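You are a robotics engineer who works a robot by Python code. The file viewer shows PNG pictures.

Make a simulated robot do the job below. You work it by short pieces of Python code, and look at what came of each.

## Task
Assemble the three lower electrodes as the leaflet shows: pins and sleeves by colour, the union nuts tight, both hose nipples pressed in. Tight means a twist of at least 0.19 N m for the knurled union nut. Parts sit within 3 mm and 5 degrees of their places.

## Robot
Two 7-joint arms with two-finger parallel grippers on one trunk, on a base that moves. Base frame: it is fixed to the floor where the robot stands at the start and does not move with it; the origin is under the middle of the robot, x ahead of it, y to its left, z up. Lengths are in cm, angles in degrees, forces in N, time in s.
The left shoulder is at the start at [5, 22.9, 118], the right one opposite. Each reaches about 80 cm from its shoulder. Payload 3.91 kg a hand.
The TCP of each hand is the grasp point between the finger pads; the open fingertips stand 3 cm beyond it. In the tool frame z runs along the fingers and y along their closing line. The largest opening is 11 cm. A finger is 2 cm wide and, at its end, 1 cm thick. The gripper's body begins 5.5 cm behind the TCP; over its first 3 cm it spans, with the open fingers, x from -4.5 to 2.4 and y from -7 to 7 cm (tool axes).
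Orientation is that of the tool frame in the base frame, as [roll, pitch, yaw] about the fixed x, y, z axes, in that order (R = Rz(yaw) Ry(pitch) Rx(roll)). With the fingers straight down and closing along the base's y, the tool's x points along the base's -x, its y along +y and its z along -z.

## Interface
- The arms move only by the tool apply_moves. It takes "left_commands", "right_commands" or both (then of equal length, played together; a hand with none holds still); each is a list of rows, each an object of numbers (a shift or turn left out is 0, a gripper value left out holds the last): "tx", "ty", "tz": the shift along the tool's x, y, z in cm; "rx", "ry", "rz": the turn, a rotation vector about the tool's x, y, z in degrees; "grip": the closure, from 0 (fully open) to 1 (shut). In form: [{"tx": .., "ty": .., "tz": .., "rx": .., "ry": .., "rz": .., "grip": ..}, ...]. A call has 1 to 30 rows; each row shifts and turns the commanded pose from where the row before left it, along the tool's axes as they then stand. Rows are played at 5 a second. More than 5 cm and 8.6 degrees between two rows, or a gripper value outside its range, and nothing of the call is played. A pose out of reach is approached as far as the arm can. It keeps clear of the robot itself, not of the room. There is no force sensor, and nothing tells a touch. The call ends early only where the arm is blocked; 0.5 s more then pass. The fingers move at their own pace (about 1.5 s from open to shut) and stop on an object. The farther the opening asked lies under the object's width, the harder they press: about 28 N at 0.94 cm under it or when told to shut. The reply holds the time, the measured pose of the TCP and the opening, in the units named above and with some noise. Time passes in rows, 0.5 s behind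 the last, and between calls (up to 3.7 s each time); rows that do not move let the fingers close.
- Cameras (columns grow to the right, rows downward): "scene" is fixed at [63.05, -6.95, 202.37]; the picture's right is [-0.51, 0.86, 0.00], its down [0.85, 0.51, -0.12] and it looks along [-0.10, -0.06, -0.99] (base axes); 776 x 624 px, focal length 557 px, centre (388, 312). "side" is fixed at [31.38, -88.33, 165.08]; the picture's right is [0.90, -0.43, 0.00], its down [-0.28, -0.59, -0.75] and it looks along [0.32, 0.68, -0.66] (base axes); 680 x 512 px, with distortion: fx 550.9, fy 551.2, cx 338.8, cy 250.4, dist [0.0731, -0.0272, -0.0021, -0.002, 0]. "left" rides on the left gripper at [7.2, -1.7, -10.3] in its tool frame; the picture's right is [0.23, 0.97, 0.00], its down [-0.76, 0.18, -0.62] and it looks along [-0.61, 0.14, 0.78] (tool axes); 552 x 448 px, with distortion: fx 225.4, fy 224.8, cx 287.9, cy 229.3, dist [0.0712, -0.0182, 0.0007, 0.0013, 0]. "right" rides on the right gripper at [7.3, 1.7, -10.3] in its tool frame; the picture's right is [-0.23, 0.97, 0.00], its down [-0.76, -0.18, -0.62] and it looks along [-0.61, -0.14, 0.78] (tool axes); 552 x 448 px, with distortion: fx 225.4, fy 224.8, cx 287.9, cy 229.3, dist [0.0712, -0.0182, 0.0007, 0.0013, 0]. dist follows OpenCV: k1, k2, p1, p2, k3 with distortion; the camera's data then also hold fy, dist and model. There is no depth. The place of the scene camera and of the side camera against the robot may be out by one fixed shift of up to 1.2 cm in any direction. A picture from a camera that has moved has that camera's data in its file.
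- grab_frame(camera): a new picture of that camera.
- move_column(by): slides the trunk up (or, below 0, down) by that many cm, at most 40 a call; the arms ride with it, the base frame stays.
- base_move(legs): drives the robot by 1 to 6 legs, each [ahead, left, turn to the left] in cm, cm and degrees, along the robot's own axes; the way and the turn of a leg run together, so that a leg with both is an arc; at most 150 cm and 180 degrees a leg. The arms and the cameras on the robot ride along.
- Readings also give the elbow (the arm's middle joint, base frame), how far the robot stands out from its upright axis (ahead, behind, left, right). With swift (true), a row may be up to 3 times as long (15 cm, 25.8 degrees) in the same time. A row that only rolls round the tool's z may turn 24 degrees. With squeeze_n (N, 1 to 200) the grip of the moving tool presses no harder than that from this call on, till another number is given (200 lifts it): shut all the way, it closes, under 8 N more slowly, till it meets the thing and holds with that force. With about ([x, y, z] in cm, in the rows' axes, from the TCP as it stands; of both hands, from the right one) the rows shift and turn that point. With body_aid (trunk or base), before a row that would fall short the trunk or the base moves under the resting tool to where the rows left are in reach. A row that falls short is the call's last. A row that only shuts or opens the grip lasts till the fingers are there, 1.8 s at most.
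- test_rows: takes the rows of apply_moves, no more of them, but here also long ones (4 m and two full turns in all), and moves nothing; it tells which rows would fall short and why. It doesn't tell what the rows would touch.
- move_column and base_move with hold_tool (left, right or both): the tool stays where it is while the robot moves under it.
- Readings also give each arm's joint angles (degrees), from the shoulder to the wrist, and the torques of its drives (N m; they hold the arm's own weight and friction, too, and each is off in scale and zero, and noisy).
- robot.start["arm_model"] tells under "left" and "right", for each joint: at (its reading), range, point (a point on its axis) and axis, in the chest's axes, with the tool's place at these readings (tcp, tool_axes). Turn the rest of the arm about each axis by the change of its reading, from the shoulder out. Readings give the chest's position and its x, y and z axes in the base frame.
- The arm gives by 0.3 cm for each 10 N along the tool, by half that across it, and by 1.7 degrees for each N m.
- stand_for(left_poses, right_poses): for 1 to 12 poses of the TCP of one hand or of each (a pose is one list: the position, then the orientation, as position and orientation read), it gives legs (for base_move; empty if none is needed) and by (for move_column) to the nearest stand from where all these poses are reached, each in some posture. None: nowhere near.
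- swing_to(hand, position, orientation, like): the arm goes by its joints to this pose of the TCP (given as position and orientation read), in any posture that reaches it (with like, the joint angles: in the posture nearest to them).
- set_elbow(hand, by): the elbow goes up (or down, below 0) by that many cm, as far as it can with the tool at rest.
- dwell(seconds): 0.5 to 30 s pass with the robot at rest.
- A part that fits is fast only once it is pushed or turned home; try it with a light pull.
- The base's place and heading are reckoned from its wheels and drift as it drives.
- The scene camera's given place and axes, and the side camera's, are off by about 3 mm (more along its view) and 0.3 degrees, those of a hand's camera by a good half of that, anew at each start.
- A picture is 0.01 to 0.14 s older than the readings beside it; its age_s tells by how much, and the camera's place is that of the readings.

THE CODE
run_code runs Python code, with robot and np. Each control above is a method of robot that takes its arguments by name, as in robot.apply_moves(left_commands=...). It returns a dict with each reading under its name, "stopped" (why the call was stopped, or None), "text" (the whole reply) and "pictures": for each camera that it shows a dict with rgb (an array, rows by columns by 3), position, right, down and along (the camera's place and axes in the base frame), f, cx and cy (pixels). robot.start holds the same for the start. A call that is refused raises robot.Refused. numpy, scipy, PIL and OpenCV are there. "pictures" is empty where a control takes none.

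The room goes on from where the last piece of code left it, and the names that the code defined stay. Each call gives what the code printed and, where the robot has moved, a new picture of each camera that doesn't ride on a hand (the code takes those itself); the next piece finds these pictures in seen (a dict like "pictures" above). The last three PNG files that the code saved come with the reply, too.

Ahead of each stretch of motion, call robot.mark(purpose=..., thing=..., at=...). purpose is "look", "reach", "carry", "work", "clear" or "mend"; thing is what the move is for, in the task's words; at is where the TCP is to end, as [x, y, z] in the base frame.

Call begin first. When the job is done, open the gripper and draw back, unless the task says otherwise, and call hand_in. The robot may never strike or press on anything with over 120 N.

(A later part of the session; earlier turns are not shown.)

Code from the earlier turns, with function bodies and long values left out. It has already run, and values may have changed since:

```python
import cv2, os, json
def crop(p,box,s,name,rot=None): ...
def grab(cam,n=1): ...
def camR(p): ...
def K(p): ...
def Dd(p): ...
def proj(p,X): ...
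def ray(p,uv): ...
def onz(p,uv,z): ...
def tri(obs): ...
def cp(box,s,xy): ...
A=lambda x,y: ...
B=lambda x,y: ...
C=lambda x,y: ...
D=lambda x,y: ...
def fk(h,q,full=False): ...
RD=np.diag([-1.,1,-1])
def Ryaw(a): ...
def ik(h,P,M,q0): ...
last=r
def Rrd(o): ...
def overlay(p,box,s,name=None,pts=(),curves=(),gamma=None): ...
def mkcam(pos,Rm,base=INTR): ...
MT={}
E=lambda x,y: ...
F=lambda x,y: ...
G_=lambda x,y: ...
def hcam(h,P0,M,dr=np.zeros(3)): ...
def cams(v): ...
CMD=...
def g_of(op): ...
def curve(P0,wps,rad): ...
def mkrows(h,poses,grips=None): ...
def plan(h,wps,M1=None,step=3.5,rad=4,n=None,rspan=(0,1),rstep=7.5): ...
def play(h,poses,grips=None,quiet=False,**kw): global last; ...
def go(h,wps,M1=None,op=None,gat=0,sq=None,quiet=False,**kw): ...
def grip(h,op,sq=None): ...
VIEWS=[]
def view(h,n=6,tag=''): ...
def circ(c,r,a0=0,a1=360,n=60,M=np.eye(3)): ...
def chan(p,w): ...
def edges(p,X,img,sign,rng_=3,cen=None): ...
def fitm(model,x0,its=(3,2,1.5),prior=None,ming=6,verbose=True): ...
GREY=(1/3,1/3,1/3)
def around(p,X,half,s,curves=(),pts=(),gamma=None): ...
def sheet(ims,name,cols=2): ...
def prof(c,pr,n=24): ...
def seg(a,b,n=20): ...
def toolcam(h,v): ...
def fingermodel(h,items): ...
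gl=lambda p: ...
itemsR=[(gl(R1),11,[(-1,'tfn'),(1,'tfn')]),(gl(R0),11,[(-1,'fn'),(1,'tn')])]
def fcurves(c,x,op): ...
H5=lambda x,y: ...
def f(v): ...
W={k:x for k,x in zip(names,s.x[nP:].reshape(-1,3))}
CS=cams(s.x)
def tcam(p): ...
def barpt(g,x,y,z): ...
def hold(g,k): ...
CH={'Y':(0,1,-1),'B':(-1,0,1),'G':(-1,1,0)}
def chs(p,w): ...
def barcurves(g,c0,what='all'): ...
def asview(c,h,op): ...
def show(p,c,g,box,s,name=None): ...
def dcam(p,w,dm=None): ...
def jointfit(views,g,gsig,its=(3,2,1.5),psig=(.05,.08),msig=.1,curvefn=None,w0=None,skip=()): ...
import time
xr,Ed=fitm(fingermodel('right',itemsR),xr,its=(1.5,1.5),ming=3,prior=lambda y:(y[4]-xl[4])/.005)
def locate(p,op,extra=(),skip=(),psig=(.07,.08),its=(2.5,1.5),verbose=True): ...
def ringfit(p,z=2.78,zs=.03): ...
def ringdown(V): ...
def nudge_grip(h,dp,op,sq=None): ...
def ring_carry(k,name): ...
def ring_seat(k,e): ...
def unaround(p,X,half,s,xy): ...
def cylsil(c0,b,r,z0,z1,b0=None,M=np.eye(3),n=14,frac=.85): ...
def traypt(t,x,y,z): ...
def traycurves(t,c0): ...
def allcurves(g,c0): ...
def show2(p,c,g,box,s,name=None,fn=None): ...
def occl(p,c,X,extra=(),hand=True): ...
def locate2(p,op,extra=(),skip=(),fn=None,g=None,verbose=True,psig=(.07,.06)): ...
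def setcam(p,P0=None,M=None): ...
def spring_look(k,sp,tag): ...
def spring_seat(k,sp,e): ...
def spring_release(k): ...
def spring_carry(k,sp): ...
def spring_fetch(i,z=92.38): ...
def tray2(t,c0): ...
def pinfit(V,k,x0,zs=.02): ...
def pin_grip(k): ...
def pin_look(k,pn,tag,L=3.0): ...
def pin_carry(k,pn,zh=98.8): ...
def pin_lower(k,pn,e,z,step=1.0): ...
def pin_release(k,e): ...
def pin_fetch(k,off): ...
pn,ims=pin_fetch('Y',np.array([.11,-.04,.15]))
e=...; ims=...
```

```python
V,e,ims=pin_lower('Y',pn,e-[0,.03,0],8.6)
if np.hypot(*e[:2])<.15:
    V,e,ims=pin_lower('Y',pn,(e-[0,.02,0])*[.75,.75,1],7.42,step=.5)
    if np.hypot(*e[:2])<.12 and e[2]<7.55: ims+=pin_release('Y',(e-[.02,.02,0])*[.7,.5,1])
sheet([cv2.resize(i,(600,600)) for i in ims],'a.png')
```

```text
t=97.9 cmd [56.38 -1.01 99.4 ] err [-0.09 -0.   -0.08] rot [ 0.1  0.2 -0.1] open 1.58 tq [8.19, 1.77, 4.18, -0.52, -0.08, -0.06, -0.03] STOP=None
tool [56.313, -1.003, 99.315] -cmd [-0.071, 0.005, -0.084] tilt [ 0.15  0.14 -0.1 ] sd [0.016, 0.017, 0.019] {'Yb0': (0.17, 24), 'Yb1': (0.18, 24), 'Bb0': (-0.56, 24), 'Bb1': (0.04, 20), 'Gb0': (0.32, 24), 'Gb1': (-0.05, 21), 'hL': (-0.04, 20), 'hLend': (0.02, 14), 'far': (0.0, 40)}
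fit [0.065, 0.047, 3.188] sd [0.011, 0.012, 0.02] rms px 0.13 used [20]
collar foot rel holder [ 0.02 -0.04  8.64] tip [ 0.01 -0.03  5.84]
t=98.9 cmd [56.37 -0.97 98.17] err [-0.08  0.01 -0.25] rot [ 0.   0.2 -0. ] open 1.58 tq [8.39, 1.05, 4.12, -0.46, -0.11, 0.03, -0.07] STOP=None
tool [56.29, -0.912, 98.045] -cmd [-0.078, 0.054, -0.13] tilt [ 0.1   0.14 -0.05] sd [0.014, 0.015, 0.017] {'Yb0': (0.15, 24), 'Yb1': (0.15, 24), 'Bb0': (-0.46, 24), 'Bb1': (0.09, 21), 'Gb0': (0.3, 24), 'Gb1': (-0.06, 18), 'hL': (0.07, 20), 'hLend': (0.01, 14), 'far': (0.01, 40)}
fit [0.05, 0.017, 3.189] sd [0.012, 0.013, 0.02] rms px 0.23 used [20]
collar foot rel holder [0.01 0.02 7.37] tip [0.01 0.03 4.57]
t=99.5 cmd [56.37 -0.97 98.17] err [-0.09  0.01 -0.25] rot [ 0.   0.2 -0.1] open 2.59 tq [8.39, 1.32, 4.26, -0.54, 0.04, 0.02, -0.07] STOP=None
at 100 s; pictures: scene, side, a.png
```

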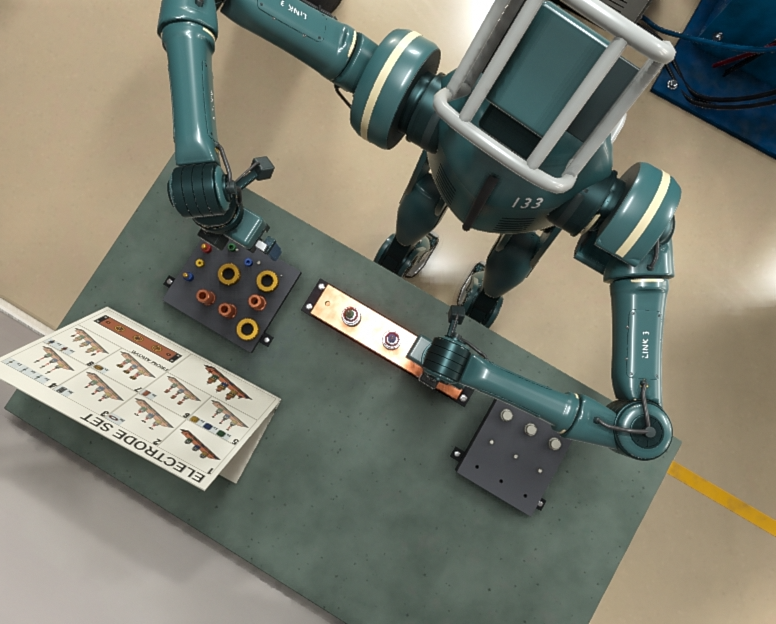

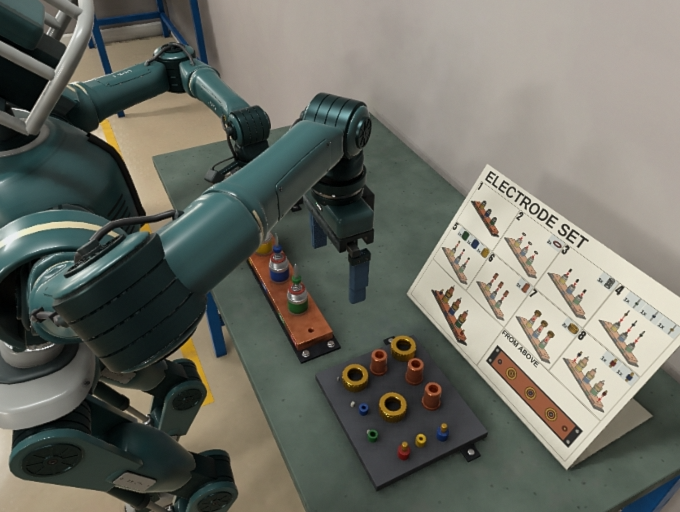

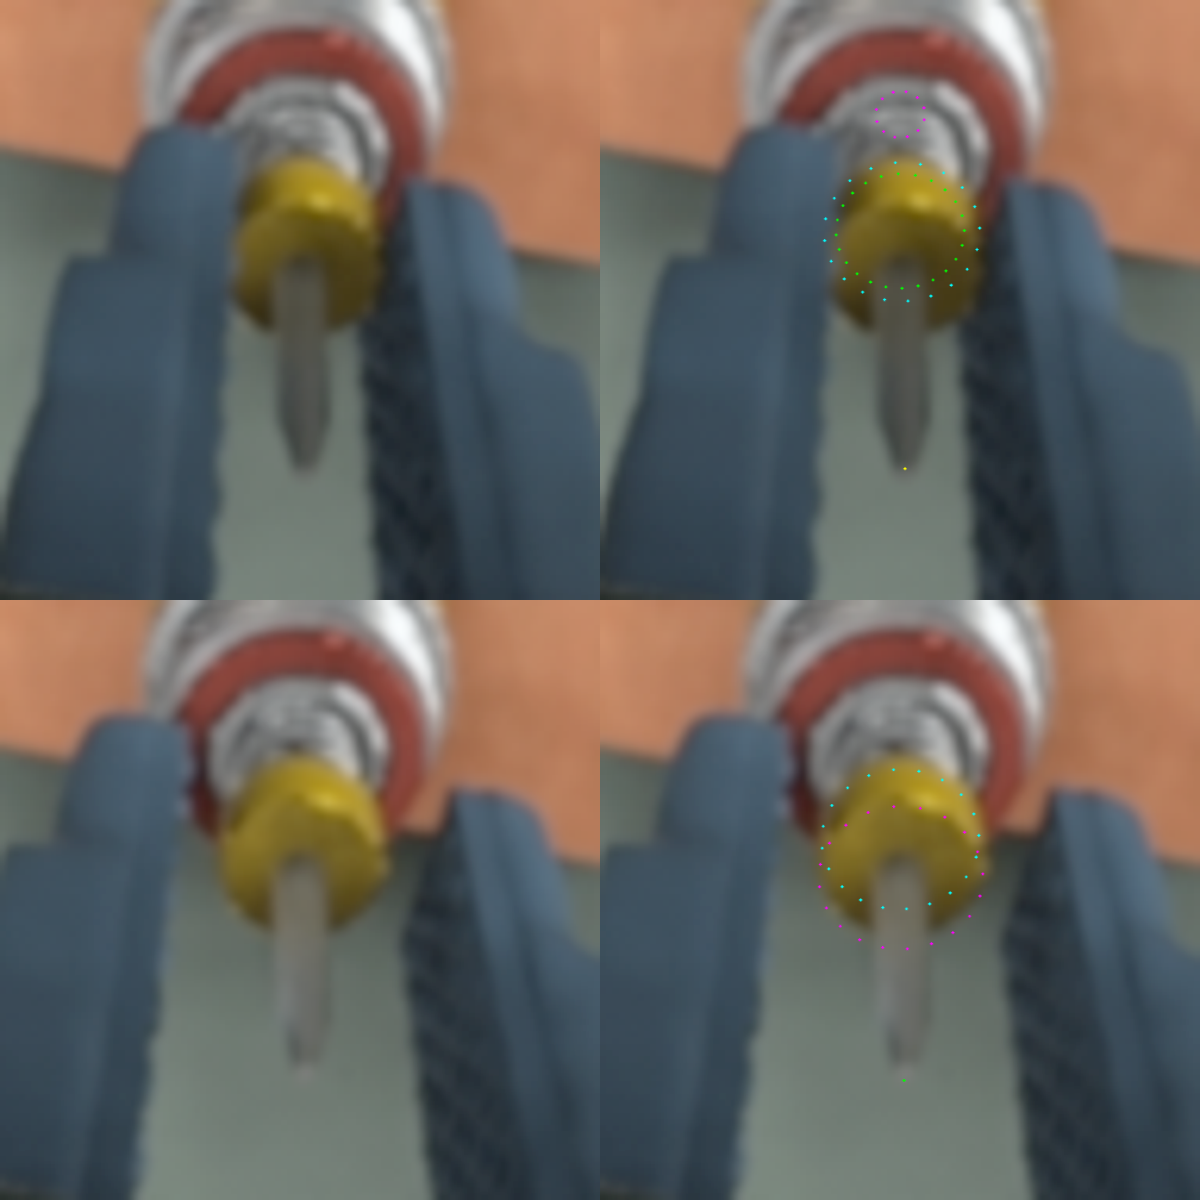

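```python
robot.mark(purpose='clear',thing='yellow pin',at=[53,25,111])
P=CMD['left'][0]; r=go('left',[[P[0],P[1],106],[53,25,111]],rad=3,step=4)
print(r['text'])
VP=setcam(view('left',8,'park')); crop(VP,(0,0,330,250),4,'a.png')
qr=np.array(r['right_joint angles']); ch=np.array(r['chest position'])
for tgt in ([63,-53.4,100],[57,-47,102]):
  for seed in ([78,72,-93,91,-94,76,-160],[73,72,-86,91,84,-77,19]):
    q1,e=ik('right',np.array(tgt)-ch,RD,np.array(seed,float)); print(tgt,q1.round(),e)
    for t in np.linspace(0,1,7):
        p,m,pts_,_=fk('right',qr+(q1-qr)*t,True); print('   ',(p+ch).round(1),'z-axis',m[:,2].round(2),'elbow',(pts_[3]+ch).round())
```

```text
t=102.4 cmd [ 53.  25. 111.] err [-0.12  0.14 -0.09] rot [-0.1  0.1 -0.1] open 2.59 tq [4.8, 0.4, 3.55, -1.81, -0.08, -0.01, -0.11] STOP=None
clock: 102.4
left_position: [52.88, 25.14, 110.91]
left_orientation: [-179.9, -0.1, 179.9]
left_opening: 2.59
left_joint angles: [97.7, 77.5, -74.7, 120.2, -76.6, 108.6, -135.0]
left_joint torques: [4.8, 0.4, 3.55, -1.81, -0.08, -0.01, -0.11]
left_elbow: [31.46, 43.83, 119.5]
right_position: [55.79, -39.0, 116.8]
right_orientation: [-179.9, 0.0, -179.9]
right_opening: 11.0
right_joint angles: [-19.0, 126.6, 35.2, 111.3, -54.0, 87.4, -142.1]
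right_joint torques: [8.3, 6.86, 5.15, -3.35, 0.04, 0.01, -0.02]
right_elbow: [31.12, -55.98, 136.0]
left joints allow a turn about the tool's z of: [30.0, -300.0]
trunk travel left (down, up): [-40.0, 10.3]
robot x, y, heading: [18.3, -9.25, 0.0]
stands out: [42.3, 29.5, 59.2, 54.6]
chest position: [18.27, -9.03, 118.16]
chest axes: [[1.0, 0.0008, 0.0], [-0.0008, 1.0, 0.0], [0.0, 0.0, 1.0]]
[63, -53.4, 100] [  98.   73.  -98.   92.  -88.   89. -161.] 0.003277537806516141
    [ 55.9 -39.  116.8] z-axis [ 0. -0. -1.] elbow [ 31. -56. 136.]
    [ 55.1 -48.9 116.6] z-axis [ 0.09  0.03 -1.  ] elbow [ 25. -59. 133.]
    [ 53.7 -55.4 113.2] z-axis [ 0.12  0.1  -0.99] elbow [ 22. -61. 128.]
    [ 53.9 -57.7 107.8] z-axis [ 0.12  0.18 -0.98] elbow [ 22. -63. 123.]
    [ 56.1 -56.7 102.9] z-axis [ 0.08  0.22 -0.97] elbow [ 25. -63. 119.]
    [ 59.5 -54.4 100. ] z-axis [ 0.03  0.17 -0.99] elbow [ 29. -62. 117.]
    [ 63.  -53.4 100. ] z-axis [ 0. -0. -1.] elbow [ 34. -61. 119.]
[63, -53.4, 100] [ 99.  73. -99.  92.  92. -89.  19.] 0.0006349504582911877
    [ 55.9 -39.  116.8] z-axis [ 0. -0. -1.] elbow [ 31. -56. 136.]
    [ 60.4 -38.1 122.1] z-axis [ 0.37  0.6  -0.71] elbow [ 25. -59. 133.]
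    [ 66.4 -46.1 129.8] z-axis [ 0.79  0.6  -0.11] elbow [ 22. -61. 128.]
    [ 70.4 -59.4 128.3] z-axis [0.99 0.1  0.11] elbow [ 22. -63. 123.]
    [ 72.3 -65.7 116.2] z-axis [ 0.93 -0.25 -0.26] elbow [ 25. -63. 119.]
    [ 70.3 -61.  103.8] z-axis [ 0.59 -0.18 -0.78] elbow [ 29. -62. 117.]
    [ 63.  -53.4 100. ] z-axis [ 0.  0. -1.] elbow [ 34. -61. 119.]
[57, -47, 102] [ 103.   79.  -99.  113.  -86.   92. -146.] 0.0015713142428817233
    [ 55.9 -39.  116.8] z-axis [ 0. -0. -1.] elbow [ 31. -56. 136.]
    [ 53.9 -47.7 116.3] z-axis [ 0.06  0.01 -1.  ] elbow [ 25. -59. 133.]
    [ 51.8 -52.7 113.1] z-axis [ 0.08  0.07 -0.99] elbow [ 21. -61. 129.]
    [ 51.3 -53.8 108.6] z-axis [ 0.07  0.15 -0.99] elbow [ 21. -62. 124.]
    [ 52.6 -51.9 104.6] z-axis [ 0.04  0.18 -0.98] elbow [ 23. -63. 120.]
    [ 54.8 -48.9 102.4] z-axis [ 0.01  0.14 -0.99] elbow [ 27. -63. 118.]
    [ 57. -47. 102.] z-axis [ 0. -0. -1.] elbow [ 31. -62. 120.]
[57, -47, 102] [ 103.   79. -100.  113.   94.  -92.   34.] 0.0008932729692602016
    [ 55.9 -39.  116.8] z-axis [ 0. -0. -1.] elbow [ 31. -56. 136.]
    [ 59.1 -36.4 121.5] z-axis [ 0.33  0.6  -0.72] elbow [ 25. -59. 133.]
    [ 64.3 -41.6 129.3] z-axis [ 0.74  0.66 -0.14] elbow [ 21. -61. 129.]
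    [ 68.3 -52.5 129.3] z-axis [0.97 0.22 0.1 ] elbow [ 21. -62. 124.]
    [ 70.1 -57.6 118.7] z-axis [ 0.96 -0.12 -0.24] elbow [ 23. -63. 120.]
    [ 66.7 -53.  106.6] z-axis [ 0.64 -0.07 -0.77] elbow [ 27. -63. 118.]
    [ 57. -47. 102.] z-axis [ 0.  0. -1.] elbow [ 31. -62. 120.]
at 102 s; pictures: scene, side, a.png
```

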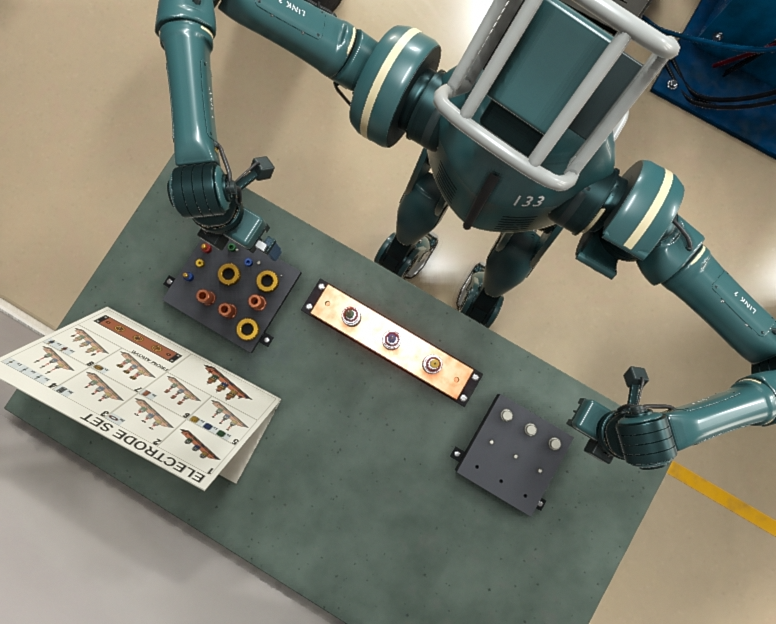

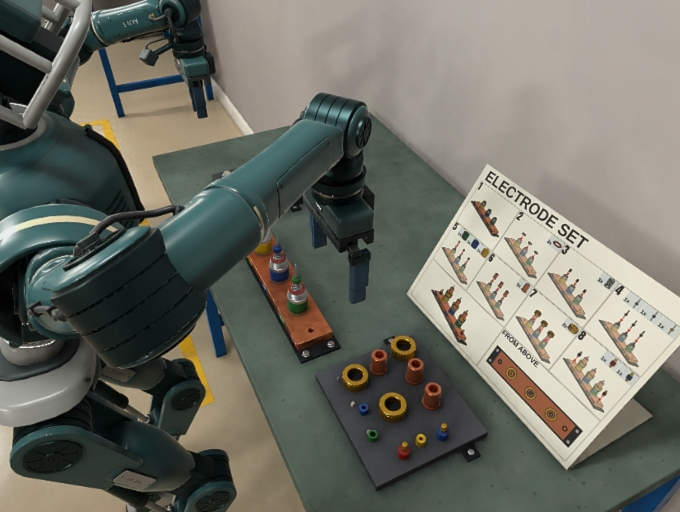

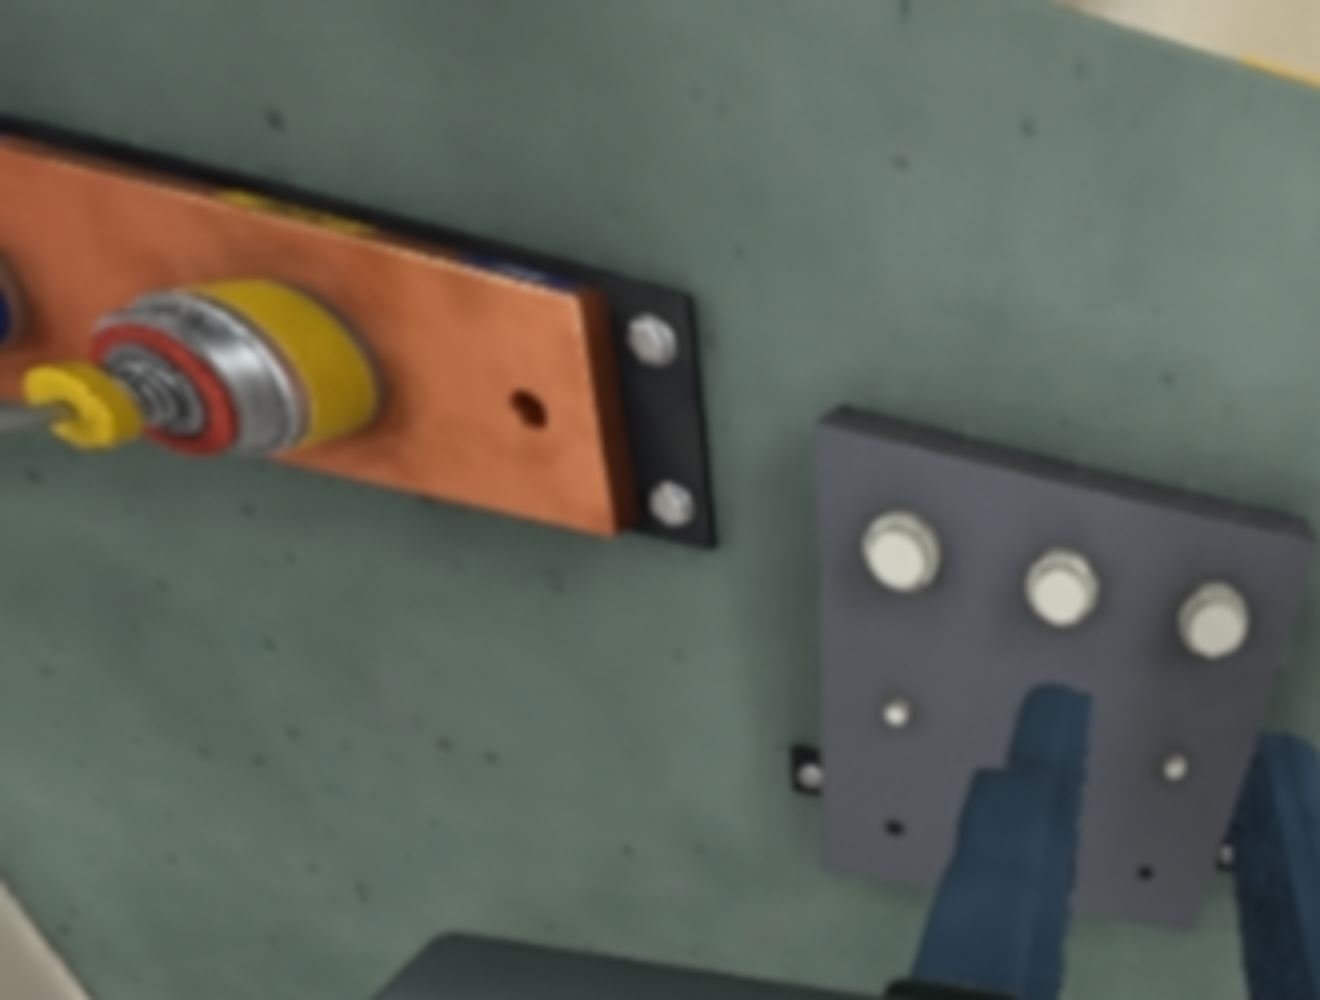

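```python
robot.mark(purpose='reach',thing='yellow sleeve',at=[63.04,-53.4,89.6])
r=robot.swing_to(hand='right',position=[63.04,-53.4,100.],orientation=[180,0,180],like=[95,73,-95,92,-88,89,-161]); last=r
print(r['text'])
CMD['right']=[np.array([63.04,-53.4,100.]),RD.copy()]
VR2=setcam(view('right',8,'right tray high')); VR2['op']=11
crop(VR2,(150,40,552,270),4.4,'a.png')
```

```text
clock: 106.6
left_position: [52.89, 25.12, 110.86]
left_orientation: [180.0, -0.1, 180.0]
left_opening: 2.59
left_joint angles: [98.6, 77.6, -75.9, 120.3, -76.6, 108.2, -135.0]
left_joint torques: [5.18, 0.55, 3.75, -1.65, 0.13, 0.07, -0.08]
left_elbow: [31.53, 43.62, 120.0]
right_position: [63.08, -53.42, 100.03]
right_orientation: [180.0, 0.2, -179.9]
right_opening: 11.0
right_joint angles: [92.5, 73.5, -91.7, 92.0, -89.3, 90.5, -161.6]
right_joint torques: [9.42, -0.7, 6.78, -0.47, -0.01, 0.11, -0.03]
right_elbow: [33.87, -61.05, 118.58]
trunk travel left (down, up): [-40.0, 10.3]
robot x, y, heading: [18.3, -9.26, 0.0]
stands out: [49.3, 29.5, 59.2, 57.7]
chest position: [18.22, -9.02, 118.25]
chest axes: [[1.0, 0.0008, 0.0], [-0.0008, 1.0, -0.0001], [0.0, 0.0001, 1.0]]
at 107 s; pictures: scene, side, a.png
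```

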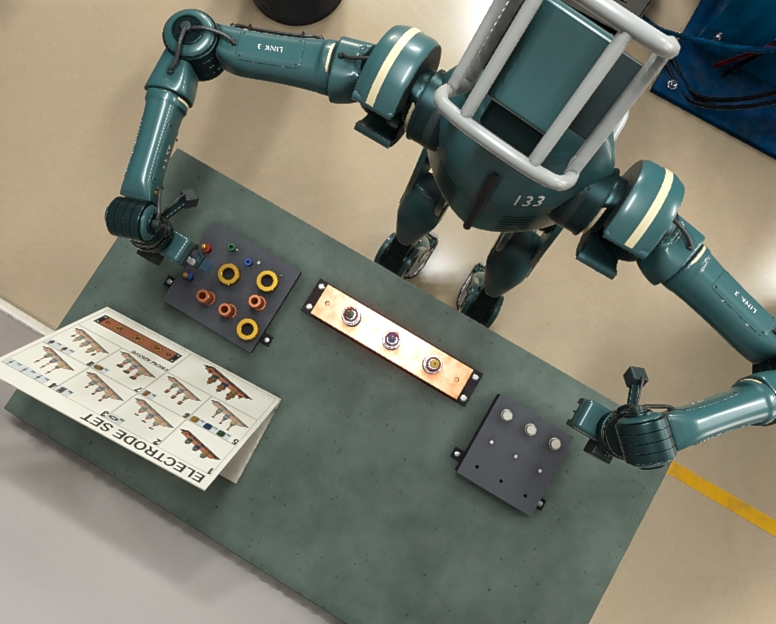

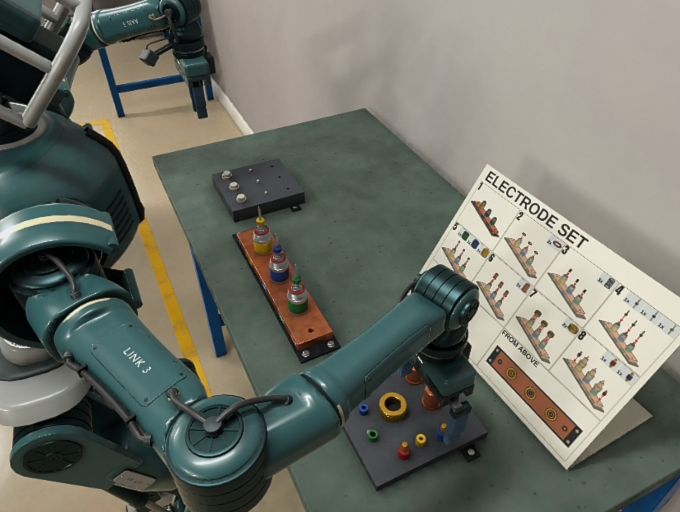

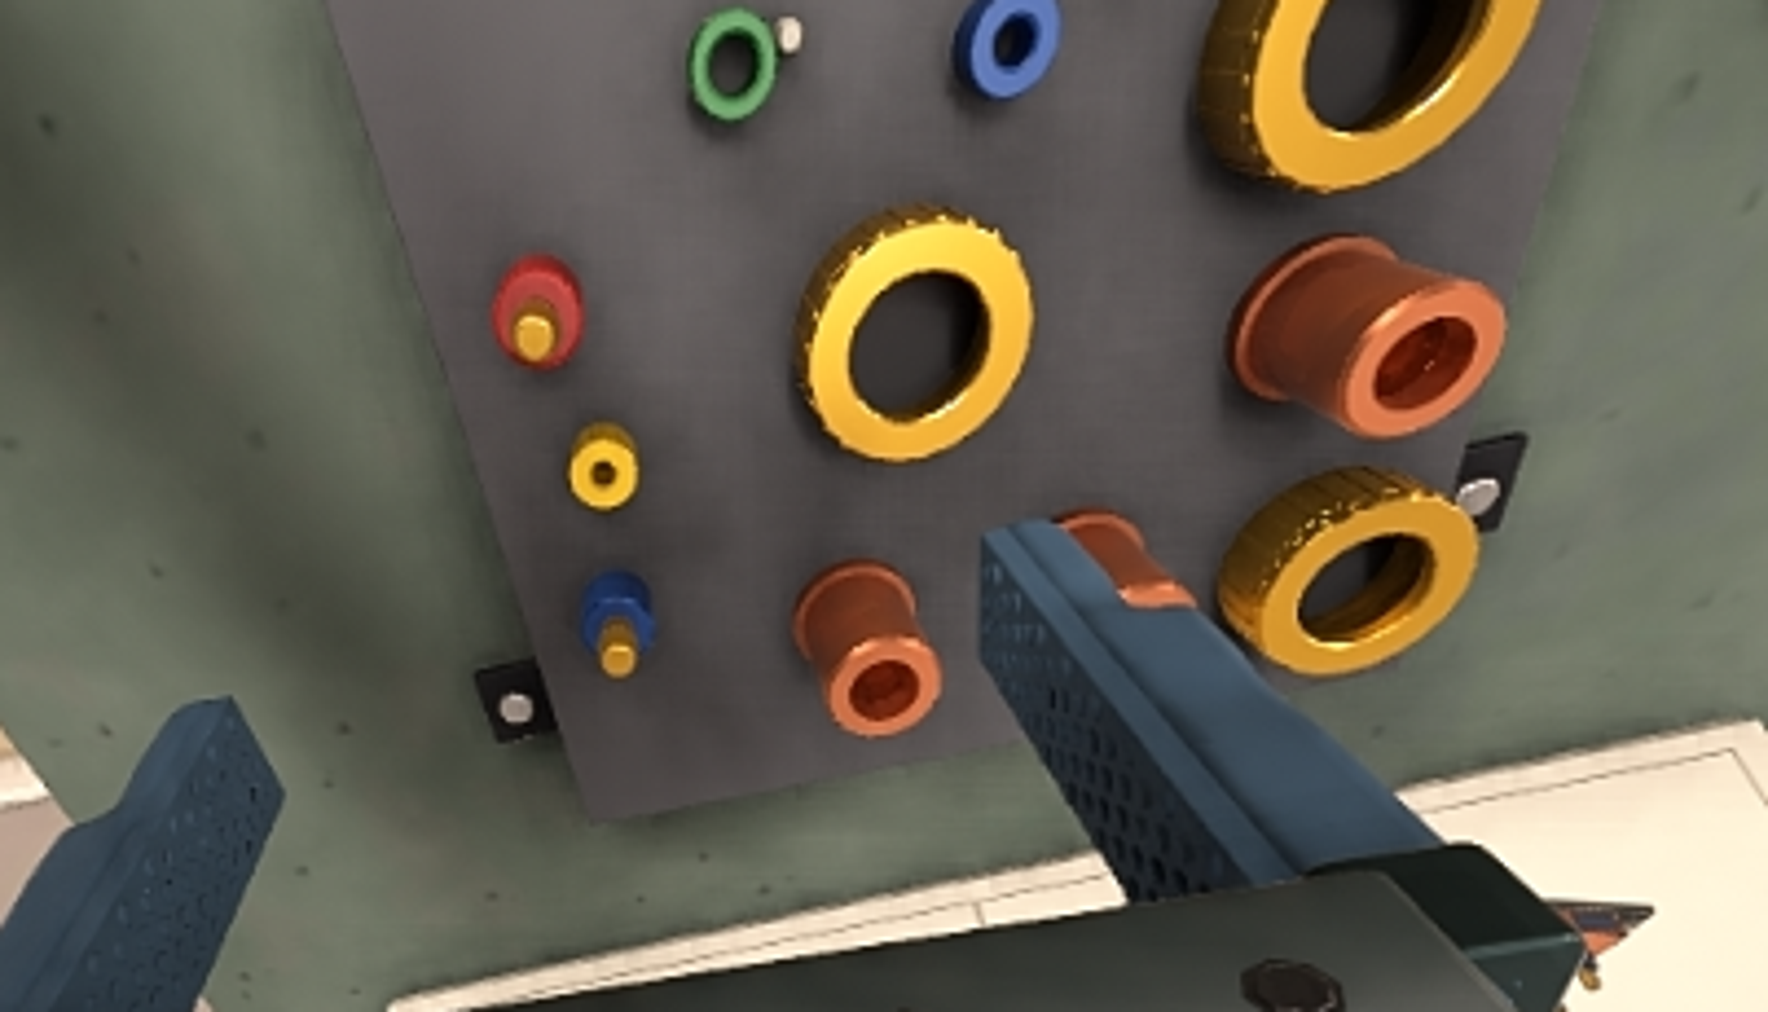

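```python
PARTS=['slB','slG','slY','cap1','cap2','cap3','nut1','nut2','nut3','nipR','nipB']
DN=['tz','slR','slH','capR','capH','capr','flR','flZ','nutR','nutH','nutr','nipR','nipH','stR','stH','edy','edx','yaw','rB','rG','rY']
w0=np.r_[[86.2,.82,1.55,1.25,4.2,.75,1.5,.15,2.3,2.25,1.38,.95,1.75,.4,3.2,-56.35,73.7,.008,.38,.46,.3],np.concatenate([W[k][:2] for k in PARTS])]
ND=len(DN); PCH={'slB':CH['B'],'slG':CH['G'],'slY':CH['Y'],'nipR':(1,-1,0),'nipB':CH['B']}
CAPC=(1,0,-1); NUTC=(.5,.5,-1); RGONE=set()
def pxy(t,k): i=PARTS.index(k); return t[ND+2*i:ND+2*i+2]
def tray3(t,c0):
    out=[]; D_=dict(zip(DN,t))
    for k in PARTS:
        if k in RGONE: continue
        b=np.r_[pxy(t,k),t[0]]; b0=np.r_[pxy(w0,k),w0[0]]; up=lambda z:b+[0,0,z]
        if k[:2]=='sl':
            s_=cylsil(c0,b,D_['slR'],.1,D_['slH'],b0); w=PCH[k]
            out+=[(k+'t',s_['t'][0],w,-1,s_['t'][1]),(k+'i',circ(up(D_['slH']),D_['r'+k[2]],n=16),w,1,up(D_['slH']))]
        elif k[:3]=='cap':
            s_=cylsil(c0,b,D_['capR'],.5,D_['capH'],b0); f_=cylsil(c0,b,D_['flR'],D_['flZ'],.3,b0)
            out+=[(k+'t',s_['t'][0],CAPC,-1,s_['t'][1]),(k+'i',circ(up(D_['capH']),D_['capr'],n=20),GREY,1,up(D_['capH'])),(k+'f',f_['b'][0],CAPC,-1,f_['b'][1])]
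        elif k[:3]=='nut':
            out+=[(k+'t',circ(up(D_['nutH']),D_['nutR'],n=40),NUTC,-1,up(D_['nutH'])),(k+'i',circ(up(D_['nutH']),D_['nutr'],n=28),NUTC,1,up(D_['nutH']))]
        else:
            s_=cylsil(c0,b,D_['nipR'],.1,D_['nipH'],b0); q=cylsil(c0,b,D_['stR'],2,D_['stH'],b0)
            out+=[(k+x,s_[x][0],PCH[k],-1,s_[x][1]) for x in 'lr']+[(k+'s',q['t'][0],NUTC,-1,q['t'][1])]
    GRN=(-.5,1,-.5); cen=np.array([63.7,-45.5,t[0]]); xs=np.linspace(54.5,73,30); ys=np.linspace(-55.5,-35.5,30)
    if c0[1]>-56: out.append(('edy',np.c_[xs,D_['edy']+(xs-63.7)*D_['yaw'],0*xs+t[0]],GRN,1,cen))
    out.append(('edx',np.c_[D_['edx']-(ys+45.5)*D_['yaw'],ys,0*ys+t[0]],GRN,1,cen))
    return out
_occl2=occl
def occl(p,c,X,extra=(),hand=True):
    ok=_occl2(p,c,X,extra,hand)
    if ok.any() and X[:,1].mean()<-33 and X[:,2].mean()>80:
        Q=X[:,None,:]+(c['position']-X)[:,None,:]/np.linalg.norm(c['position']-X,axis=1)[:,None,None]*np.linspace(.1,9,60)[None,:,None]
        for k in PARTS:
            if k in RGONE: continue
            r_,h_={'sl':(.85,1.6),'ca':(1.4,4.3),'nu':(2.4,2.3),'ni':(.95,3.2)}[k[:2]]; b=pxy(w0,k)
            own=np.hypot(*(X[:,:2]-b).T)<r_+.3
            ok&=own|~((np.hypot(Q[...,0]-b[0],Q[...,1]-b[1])<r_+.3)&(Q[...,2]<w0[0]+h_+.1)).any(1)
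    return ok
RV={'R2':VR2,'R1':dict(asview(CS['R1'],'right',11),psig=(.025,.03)),'R0':dict(asview(CS['R0'],'right',11),psig=(.04,.04)),'S':dict(CS['S'],psig=(.15,.08)),'lG':dict(VIEWS[11],psig=(.015,.03))}
VR2['psig']=(.08,.1)
gs_=np.r_[[.2,.1,.2,.1,.2,.1,.1,.1,.1,.2,.1,.1,0,.1,.2,.2,.2,.005,.1,.1,.1],[.15]*22]
t0=time.time(); J=jointfit(RV,w0,gs_,its=(3,2,1.5),curvefn=tray3,msig=.05); print(time.time()-t0)
print(dict(zip(DN,J['g'].round(3).tolist()))); print({k:pxy(J['g'],k).round(3).tolist() for k in PARTS}); print(J['sd'][:J['nf']].round(3).tolist(),np.degrees(J['dm']))
for n in RV: print(n,J['w'][n][:3],np.degrees(J['w'][n][3:]),{k:v[0] for k,v in J['info'][n].items()})
show2(VR2,J['cams']['R2'],J['g'],(220,20,520,240),5.5,'a.png',fn=tray3);None
```

```text
58.68846869468689
{'tz': 86.484, 'slR': 0.747, 'slH': 1.474, 'capR': 1.228, 'capH': 4.081, 'capr': 0.769, 'flR': 1.455, 'flZ': 0.263, 'nutR': 2.154, 'nutH': 2.169, 'nutr': 1.319, 'nipR': 0.879, 'nipH': 1.75, 'stR': 0.363, 'stH': 3.233, 'edy': -56.425, 'edx': 73.689, 'yaw': 0.008, 'rB': 0.303, 'rG': 0.398, 'rY': 0.243}
{'slB': [57.621, -44.795], 'slG': [56.759, -49.533], 'slY': [63.02, -53.358], 'cap1': [63.863, -38.398], 'cap2': [68.437, -42.689], 'cap3': [68.403, -48.046], 'nut1': [58.98, -39.01], 'nut2': [61.876, -46.661], 'nut3': [69.553, -37.066], 'nipR': [59.689, -53.918], 'nipB': [66.689, -53.871]}
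[0.072, 0.009, 0.07, 0.011, 0.065, 0.007, 0.024, 0.069, 0.006, 0.065, 0.006, 0.011, 0.022, 0.081, 0.05, 0.071, 0.004, 0.014, 0.014, 0.017, 0.027, 0.031, 0.027, 0.033, 0.034, 0.036, 0.028, 0.027, 0.036, 0.034, 0.033, 0.033, 0.025, 0.026, 0.028, 0.03, 0.034, 0.03, 0.031, 0.036, 0.037, 0.037] [ 0.   -0.02 -0.    0.03  0.01  0.02]
R2 [-0.09  0.   -0.01] [-0.06  0.02  0.14] {'slBt': 0.08, 'slBi': -0.33, 'slGt': -0.04, 'slGi': -0.29, 'slYt': 0.12, 'slYi': -0.21, 'cap1t': 0.24, 'cap1i': -0.09, 'cap1f': 0.64, 'cap3t': 0.15, 'cap3i': -0.13, 'cap3f': 0.0, 'nut1t': 0.2, 'nut1i': -0.34, 'nut2t': 0.1, 'nut2i': -0.32, 'nut3t': 0.12, 'nut3i': -0.15, 'nipRl': -0.2, 'nipRr': -0.26, 'nipRs': -0.06, 'nipBl': 0.0, 'nipBr': 0.21, 'nipBs': -0.09, 'edy': 0.13, 'edx': 0.08}
R1 [ 0.01 -0.01 -0.  ] [-0. -0. -0.] {'slBt': 0.14, 'slBi': 0.3, 'slGt': -0.1, 'slGi': 0.27, 'slYt': -0.08, 'slYi': 0.08, 'cap1t': -0.08, 'cap1i': -0.09, 'cap1f': -0.22, 'cap2t': -0.1, 'cap2i': -0.06, 'cap2f': -0.09, 'cap3t': -0.14, 'cap3i': 0.0, 'cap3f': -0.08, 'nut1t': -0.02, 'nut1i': -0.04, 'nut2t': -0.06, 'nut2i': 0.05, 'nut3t': -0.03, 'nut3i': 0.03, 'nipRl': 0.06, 'nipRr': 0.14, 'nipRs': -0.02, 'nipBl': 0.07, 'nipBr': 0.24, 'nipBs': 0.09, 'edy': -0.07, 'edx': -0.25}
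R0 [0.   0.   0.02] [ 0.   -0.02 -0.01] {'slBt': -0.29, 'slBi': 0.4, 'slGt': -0.21, 'slGi': 0.95, 'slYt': -0.12, 'slYi': 0.56, 'cap1t': -0.07, 'cap1i': -0.0, 'cap1f': -0.03, 'cap2t': 0.4, 'cap2i': 0.09, 'cap2f': 0.15, 'cap3t': 0.28, 'cap3i': 0.14, 'cap3f': 0.12, 'nut1t': -0.12, 'nut1i': 0.26, 'nut2t': -0.26, 'nut2i': 0.26, 'nut3t': -0.06, 'nut3i': 0.23, 'nipBl': 0.15, 'nipBr': 0.16, 'nipBs': -0.09, 'edy': -0.04}
S [ 0.02 -0.03 -0.  ] [-0.   -0.01 -0.01] {'slBt': -0.02, 'slBi': 0.55, 'slGt': -0.03, 'slGi': 0.61, 'slYt': -0.11, 'slYi': 0.23, 'cap1t': 0.0, 'cap1i': -0.01, 'cap1f': -0.0, 'cap2t': -0.16, 'cap2i': 0.02, 'cap2f': -0.08, 'cap3t': -0.15, 'cap3i': 0.09, 'cap3f': -0.09, 'nut1t': -0.05, 'nut1i': 0.32, 'nut2t': -0.09, 'nut2i': 0.31, 'nut3t': -0.0, 'nut3i': 0.41, 'nipRl': 0.26, 'nipRr': -0.07, 'nipRs': 0.1, 'nipBl': 0.51, 'nipBr': -0.03, 'nipBs': 0.06}
lG [ 0.  0. -0.] [ 0. -0.  0.] {'cap1t': 0.08, 'cap1i': 0.18, 'cap1f': -0.17, 'nut1t': -0.12, 'nut1i': 0.13}
at 107 s; pictures: a.png
```

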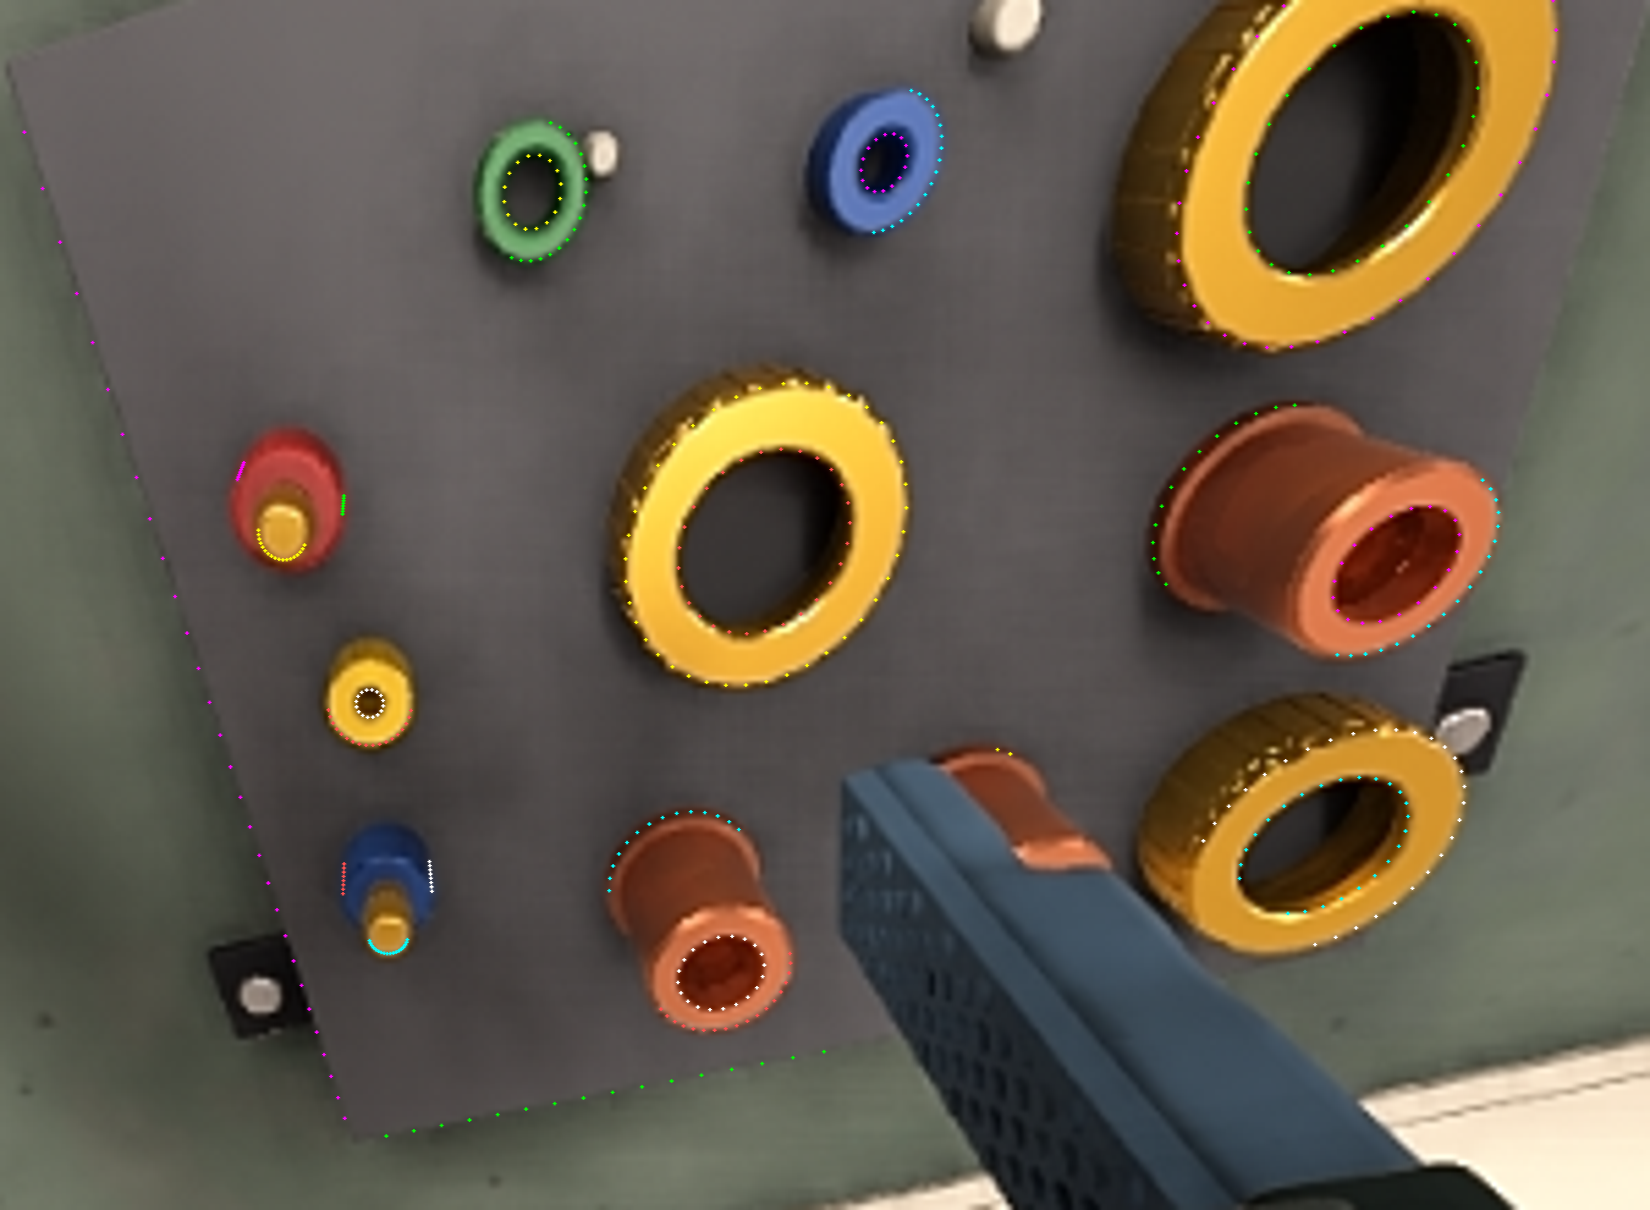

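```python
RT=J['g'].copy(); w0=RT.copy()
def locR(p,op,extra=(),verbose=True): return locate2(p,op,extra,fn=tray3,g=RT,verbose=verbose)
go('right',[[63.09,-53.36,89.9]],op=2.6,n=10)
V=locR(view('right',8,'slY down'),2.6); VR3=V
print('sleeve top in tool',V['M'].T@(np.r_[pxy(RT,'slY'),RT[0]+RT[2]]-V['P']))
itemsR2=itemsR+[(gl(V),2.6,[(-1,'tfn')])]
mdl=fingermodel('right',itemsR2); x,Ed=fitm(mdl,xr,its=(2,1.5,1.5),ming=3)
print([round(float(np.median(((proj(m[0],m[1])-e[0])*e[1]).sum(1))),2) for m,e in zip(mdl(x),Ed)], xr)
c=toolcam('right',x); overlay(V,(220,130,380,250),8,'a.png',curves=fcurves(c,x,2.6),gamma=.7); xr2=x
```

```text
t=108.9 cmd [ 63.09 -53.36  89.9 ] err [0.11 0.01 0.  ] rot [ 0.  -0.1  0.1] open 2.59 tq [10.06, 1.53, 6.39, 0.21, -0.02, -0.06, 0.01] STOP=None
tool [63.018, -53.36, 89.862] -cmd [-0.072, -0.0, -0.038] tilt [ 0.02 -0.13  0.12] sd [0.007, 0.006, 0.013] {'slBt': -0.08, 'slBi': -0.55, 'slGt': -0.1, 'slGi': -0.76, 'slYt': 0.2, 'slYi': -0.46, 'cap1f': -1.29, 'cap2f': -0.97, 'cap3f': -1.02, 'nut2t': -0.34, 'nut2i': -0.32, 'nipRl': -0.05, 'nipRr': -0.04, 'nipRs': -0.44, 'nipBl': 0.13, 'nipBr': 0.18, 'edy': 0.41}
sleeve top in tool [0.  0.  1.9]
fit [7.285, 1.831, -10.279, 0.971, 0.049] sd [0.009, 0.002, 0.022, 0.004, 0.006] rms px 0.26 used [12, 12, 18, 12, 11, 20, 11, 20, 12, 19, 11, 12, 20]
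[-0.31, 0.09, 0.02, -0.29, 0.35, 0.07, 0.12, 0.02, -0.22, 0.05, 0.05, -0.14, 0.0] [  7.36   1.85 -10.42   0.98   0.11]
at 109 s; pictures: scene, side, a.png
```

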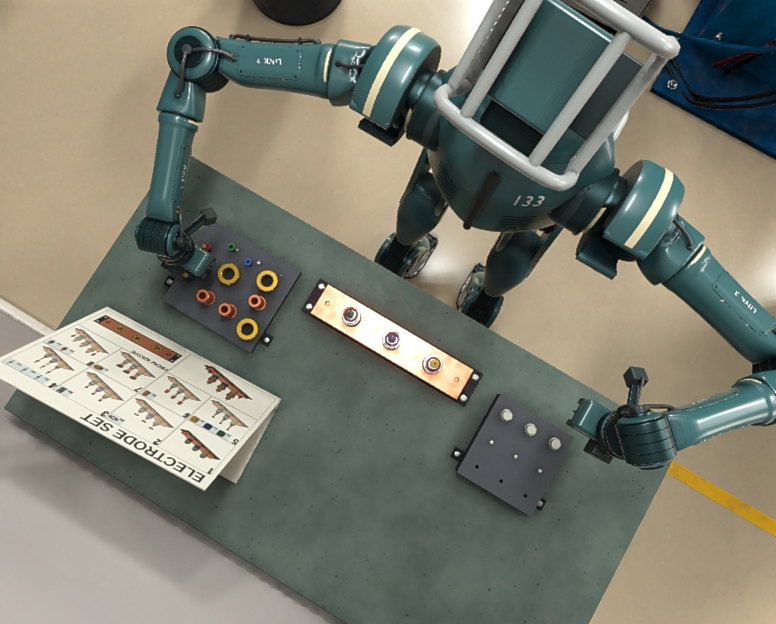

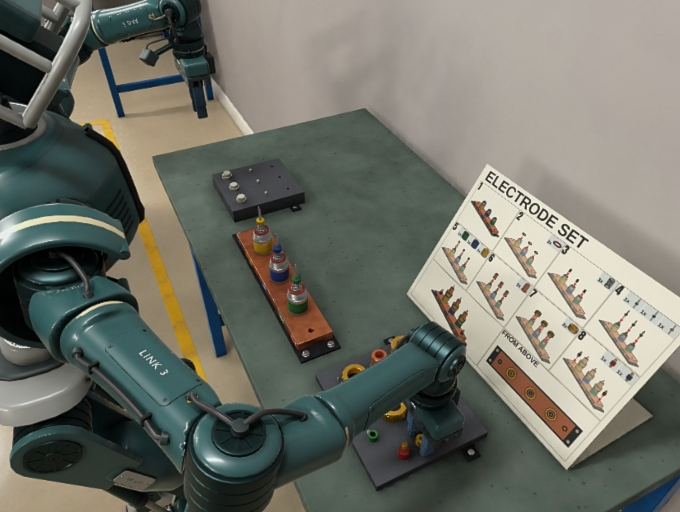

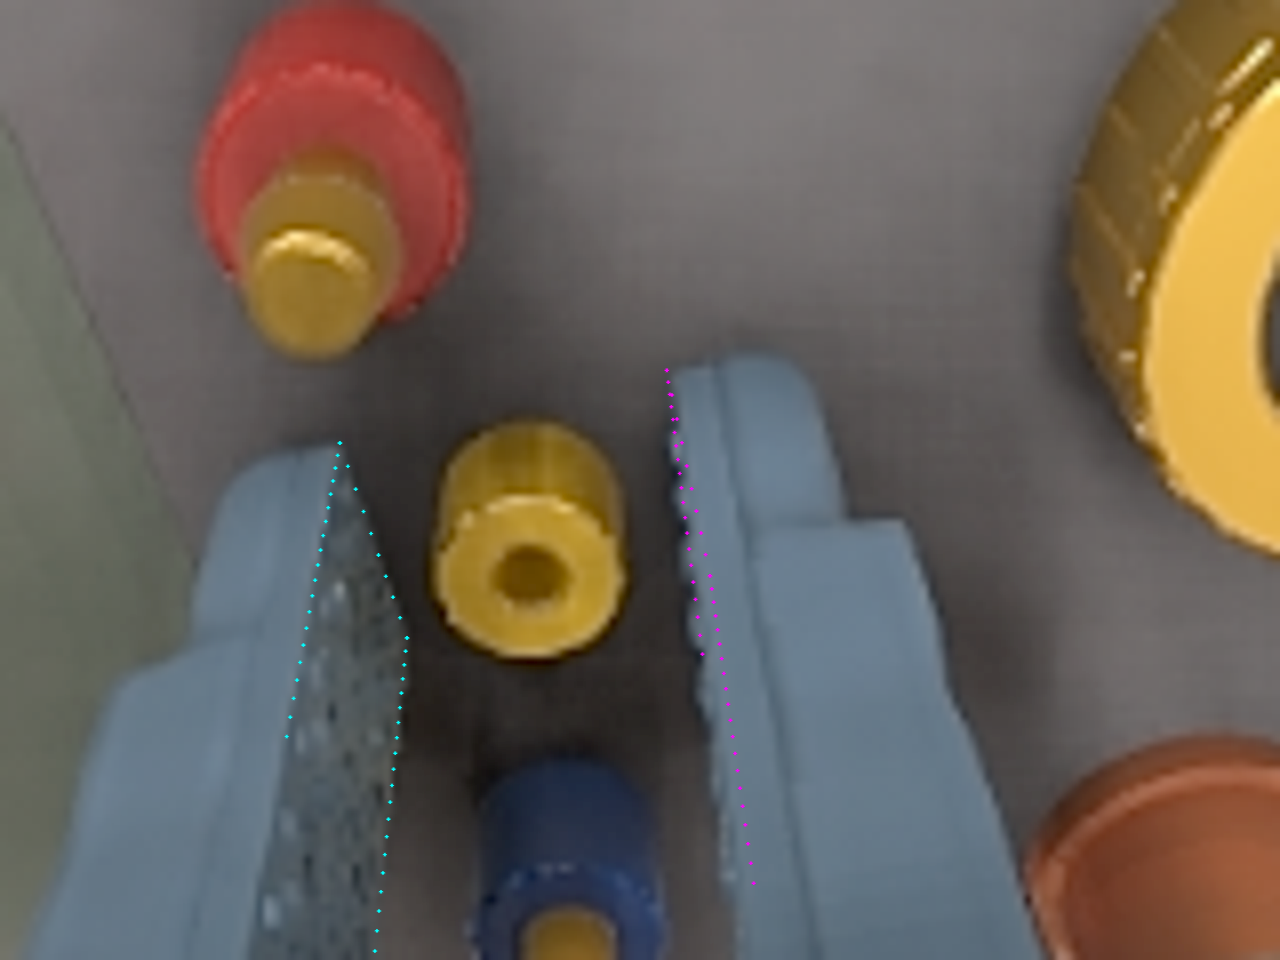

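```python
MT['right']=np.array([7.29,1.832,-10.29]); xr=xr2
def slfit(V,k,x0,zs=.015):
    "sleeve top centre in the tool frame"
    c=tcam(V); im=chs(V,CH[k]); g_=chs(V,GREY); a=np.degrees(np.arctan2(MT['right'][1],MT['right'][0]))
    def m(x):
        T=x[:3]; Bt=np.array([x[5],x[6],x[2]+1.55])
        return [(c,circ(T,x[3],a+180-50,a+180+50,16),im,-1,T),(c,circ(T,x[4],n=20),g_,1,T),(c,circ(Bt,x[3],a-45,a+45,16),im,-1,Bt)]
    return fitm(m,np.r_[x0,.77,dict(Y=.28,B=.35,G=.46)[k],x0[:2]],its=(2.5,1.5),prior=lambda y:[(y[2]-x0[2])/zs,(y[3]-.77)/.02,(y[5]-y[0])/.1,(y[6]-y[1])/.03])[0]
def sl_grip(k):
    top=np.r_[pxy(RT,'sl'+k),RT[0]+RT[2]]
    V=locR(view('right',6,'sl pre '+k),2.6,verbose=False); e=V['M'].T@(top-V['P']); print('pre',e); slfit(V,k,e)
    grip('right',0,sq=12); RGONE.add('sl'+k)
    V=locR(view('right',6,'sl gripped '+k),1.5,[(0,0,.9,1.8,3.8)],verbose=False); e=V['M'].T@(top-V['P']); print('gripped',e)
    x=slfit(V,k,np.array([e[0],0,e[2]])); return x,around(V,top,36,8)
sl,i1=sl_grip('Y'); sheet([i1],'a.png',1)
```

```text
pre [-0.06 -0.02  2.02]
fit [-0.033, 0.003, 2.025, 0.76, 0.29, -0.244, -0.062] sd [0.012, 0.007, 0.015, 0.009, 0.006, 0.014, 0.013] rms px 0.25 used [16, 20, 16]
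t=110.1 cmd [ 63.09 -53.36  89.9 ] err [0.11 0.01 0.  ] rot [ 0.  -0.1  0.1] open 1.43 tq [10.21, 1.44, 6.26, 0.24, 0.02, 0.02, -0.01] STOP=None
gripped [-0.07 -0.02  2.01]
fit [-0.017, 0.031, 2.006, 0.773, 0.263, -0.246, -0.035] sd [0.012, 0.008, 0.015, 0.009, 0.007, 0.014, 0.014] rms px 0.34 used [16, 20, 16]
at 110 s; pictures: scene, side, a.png
```

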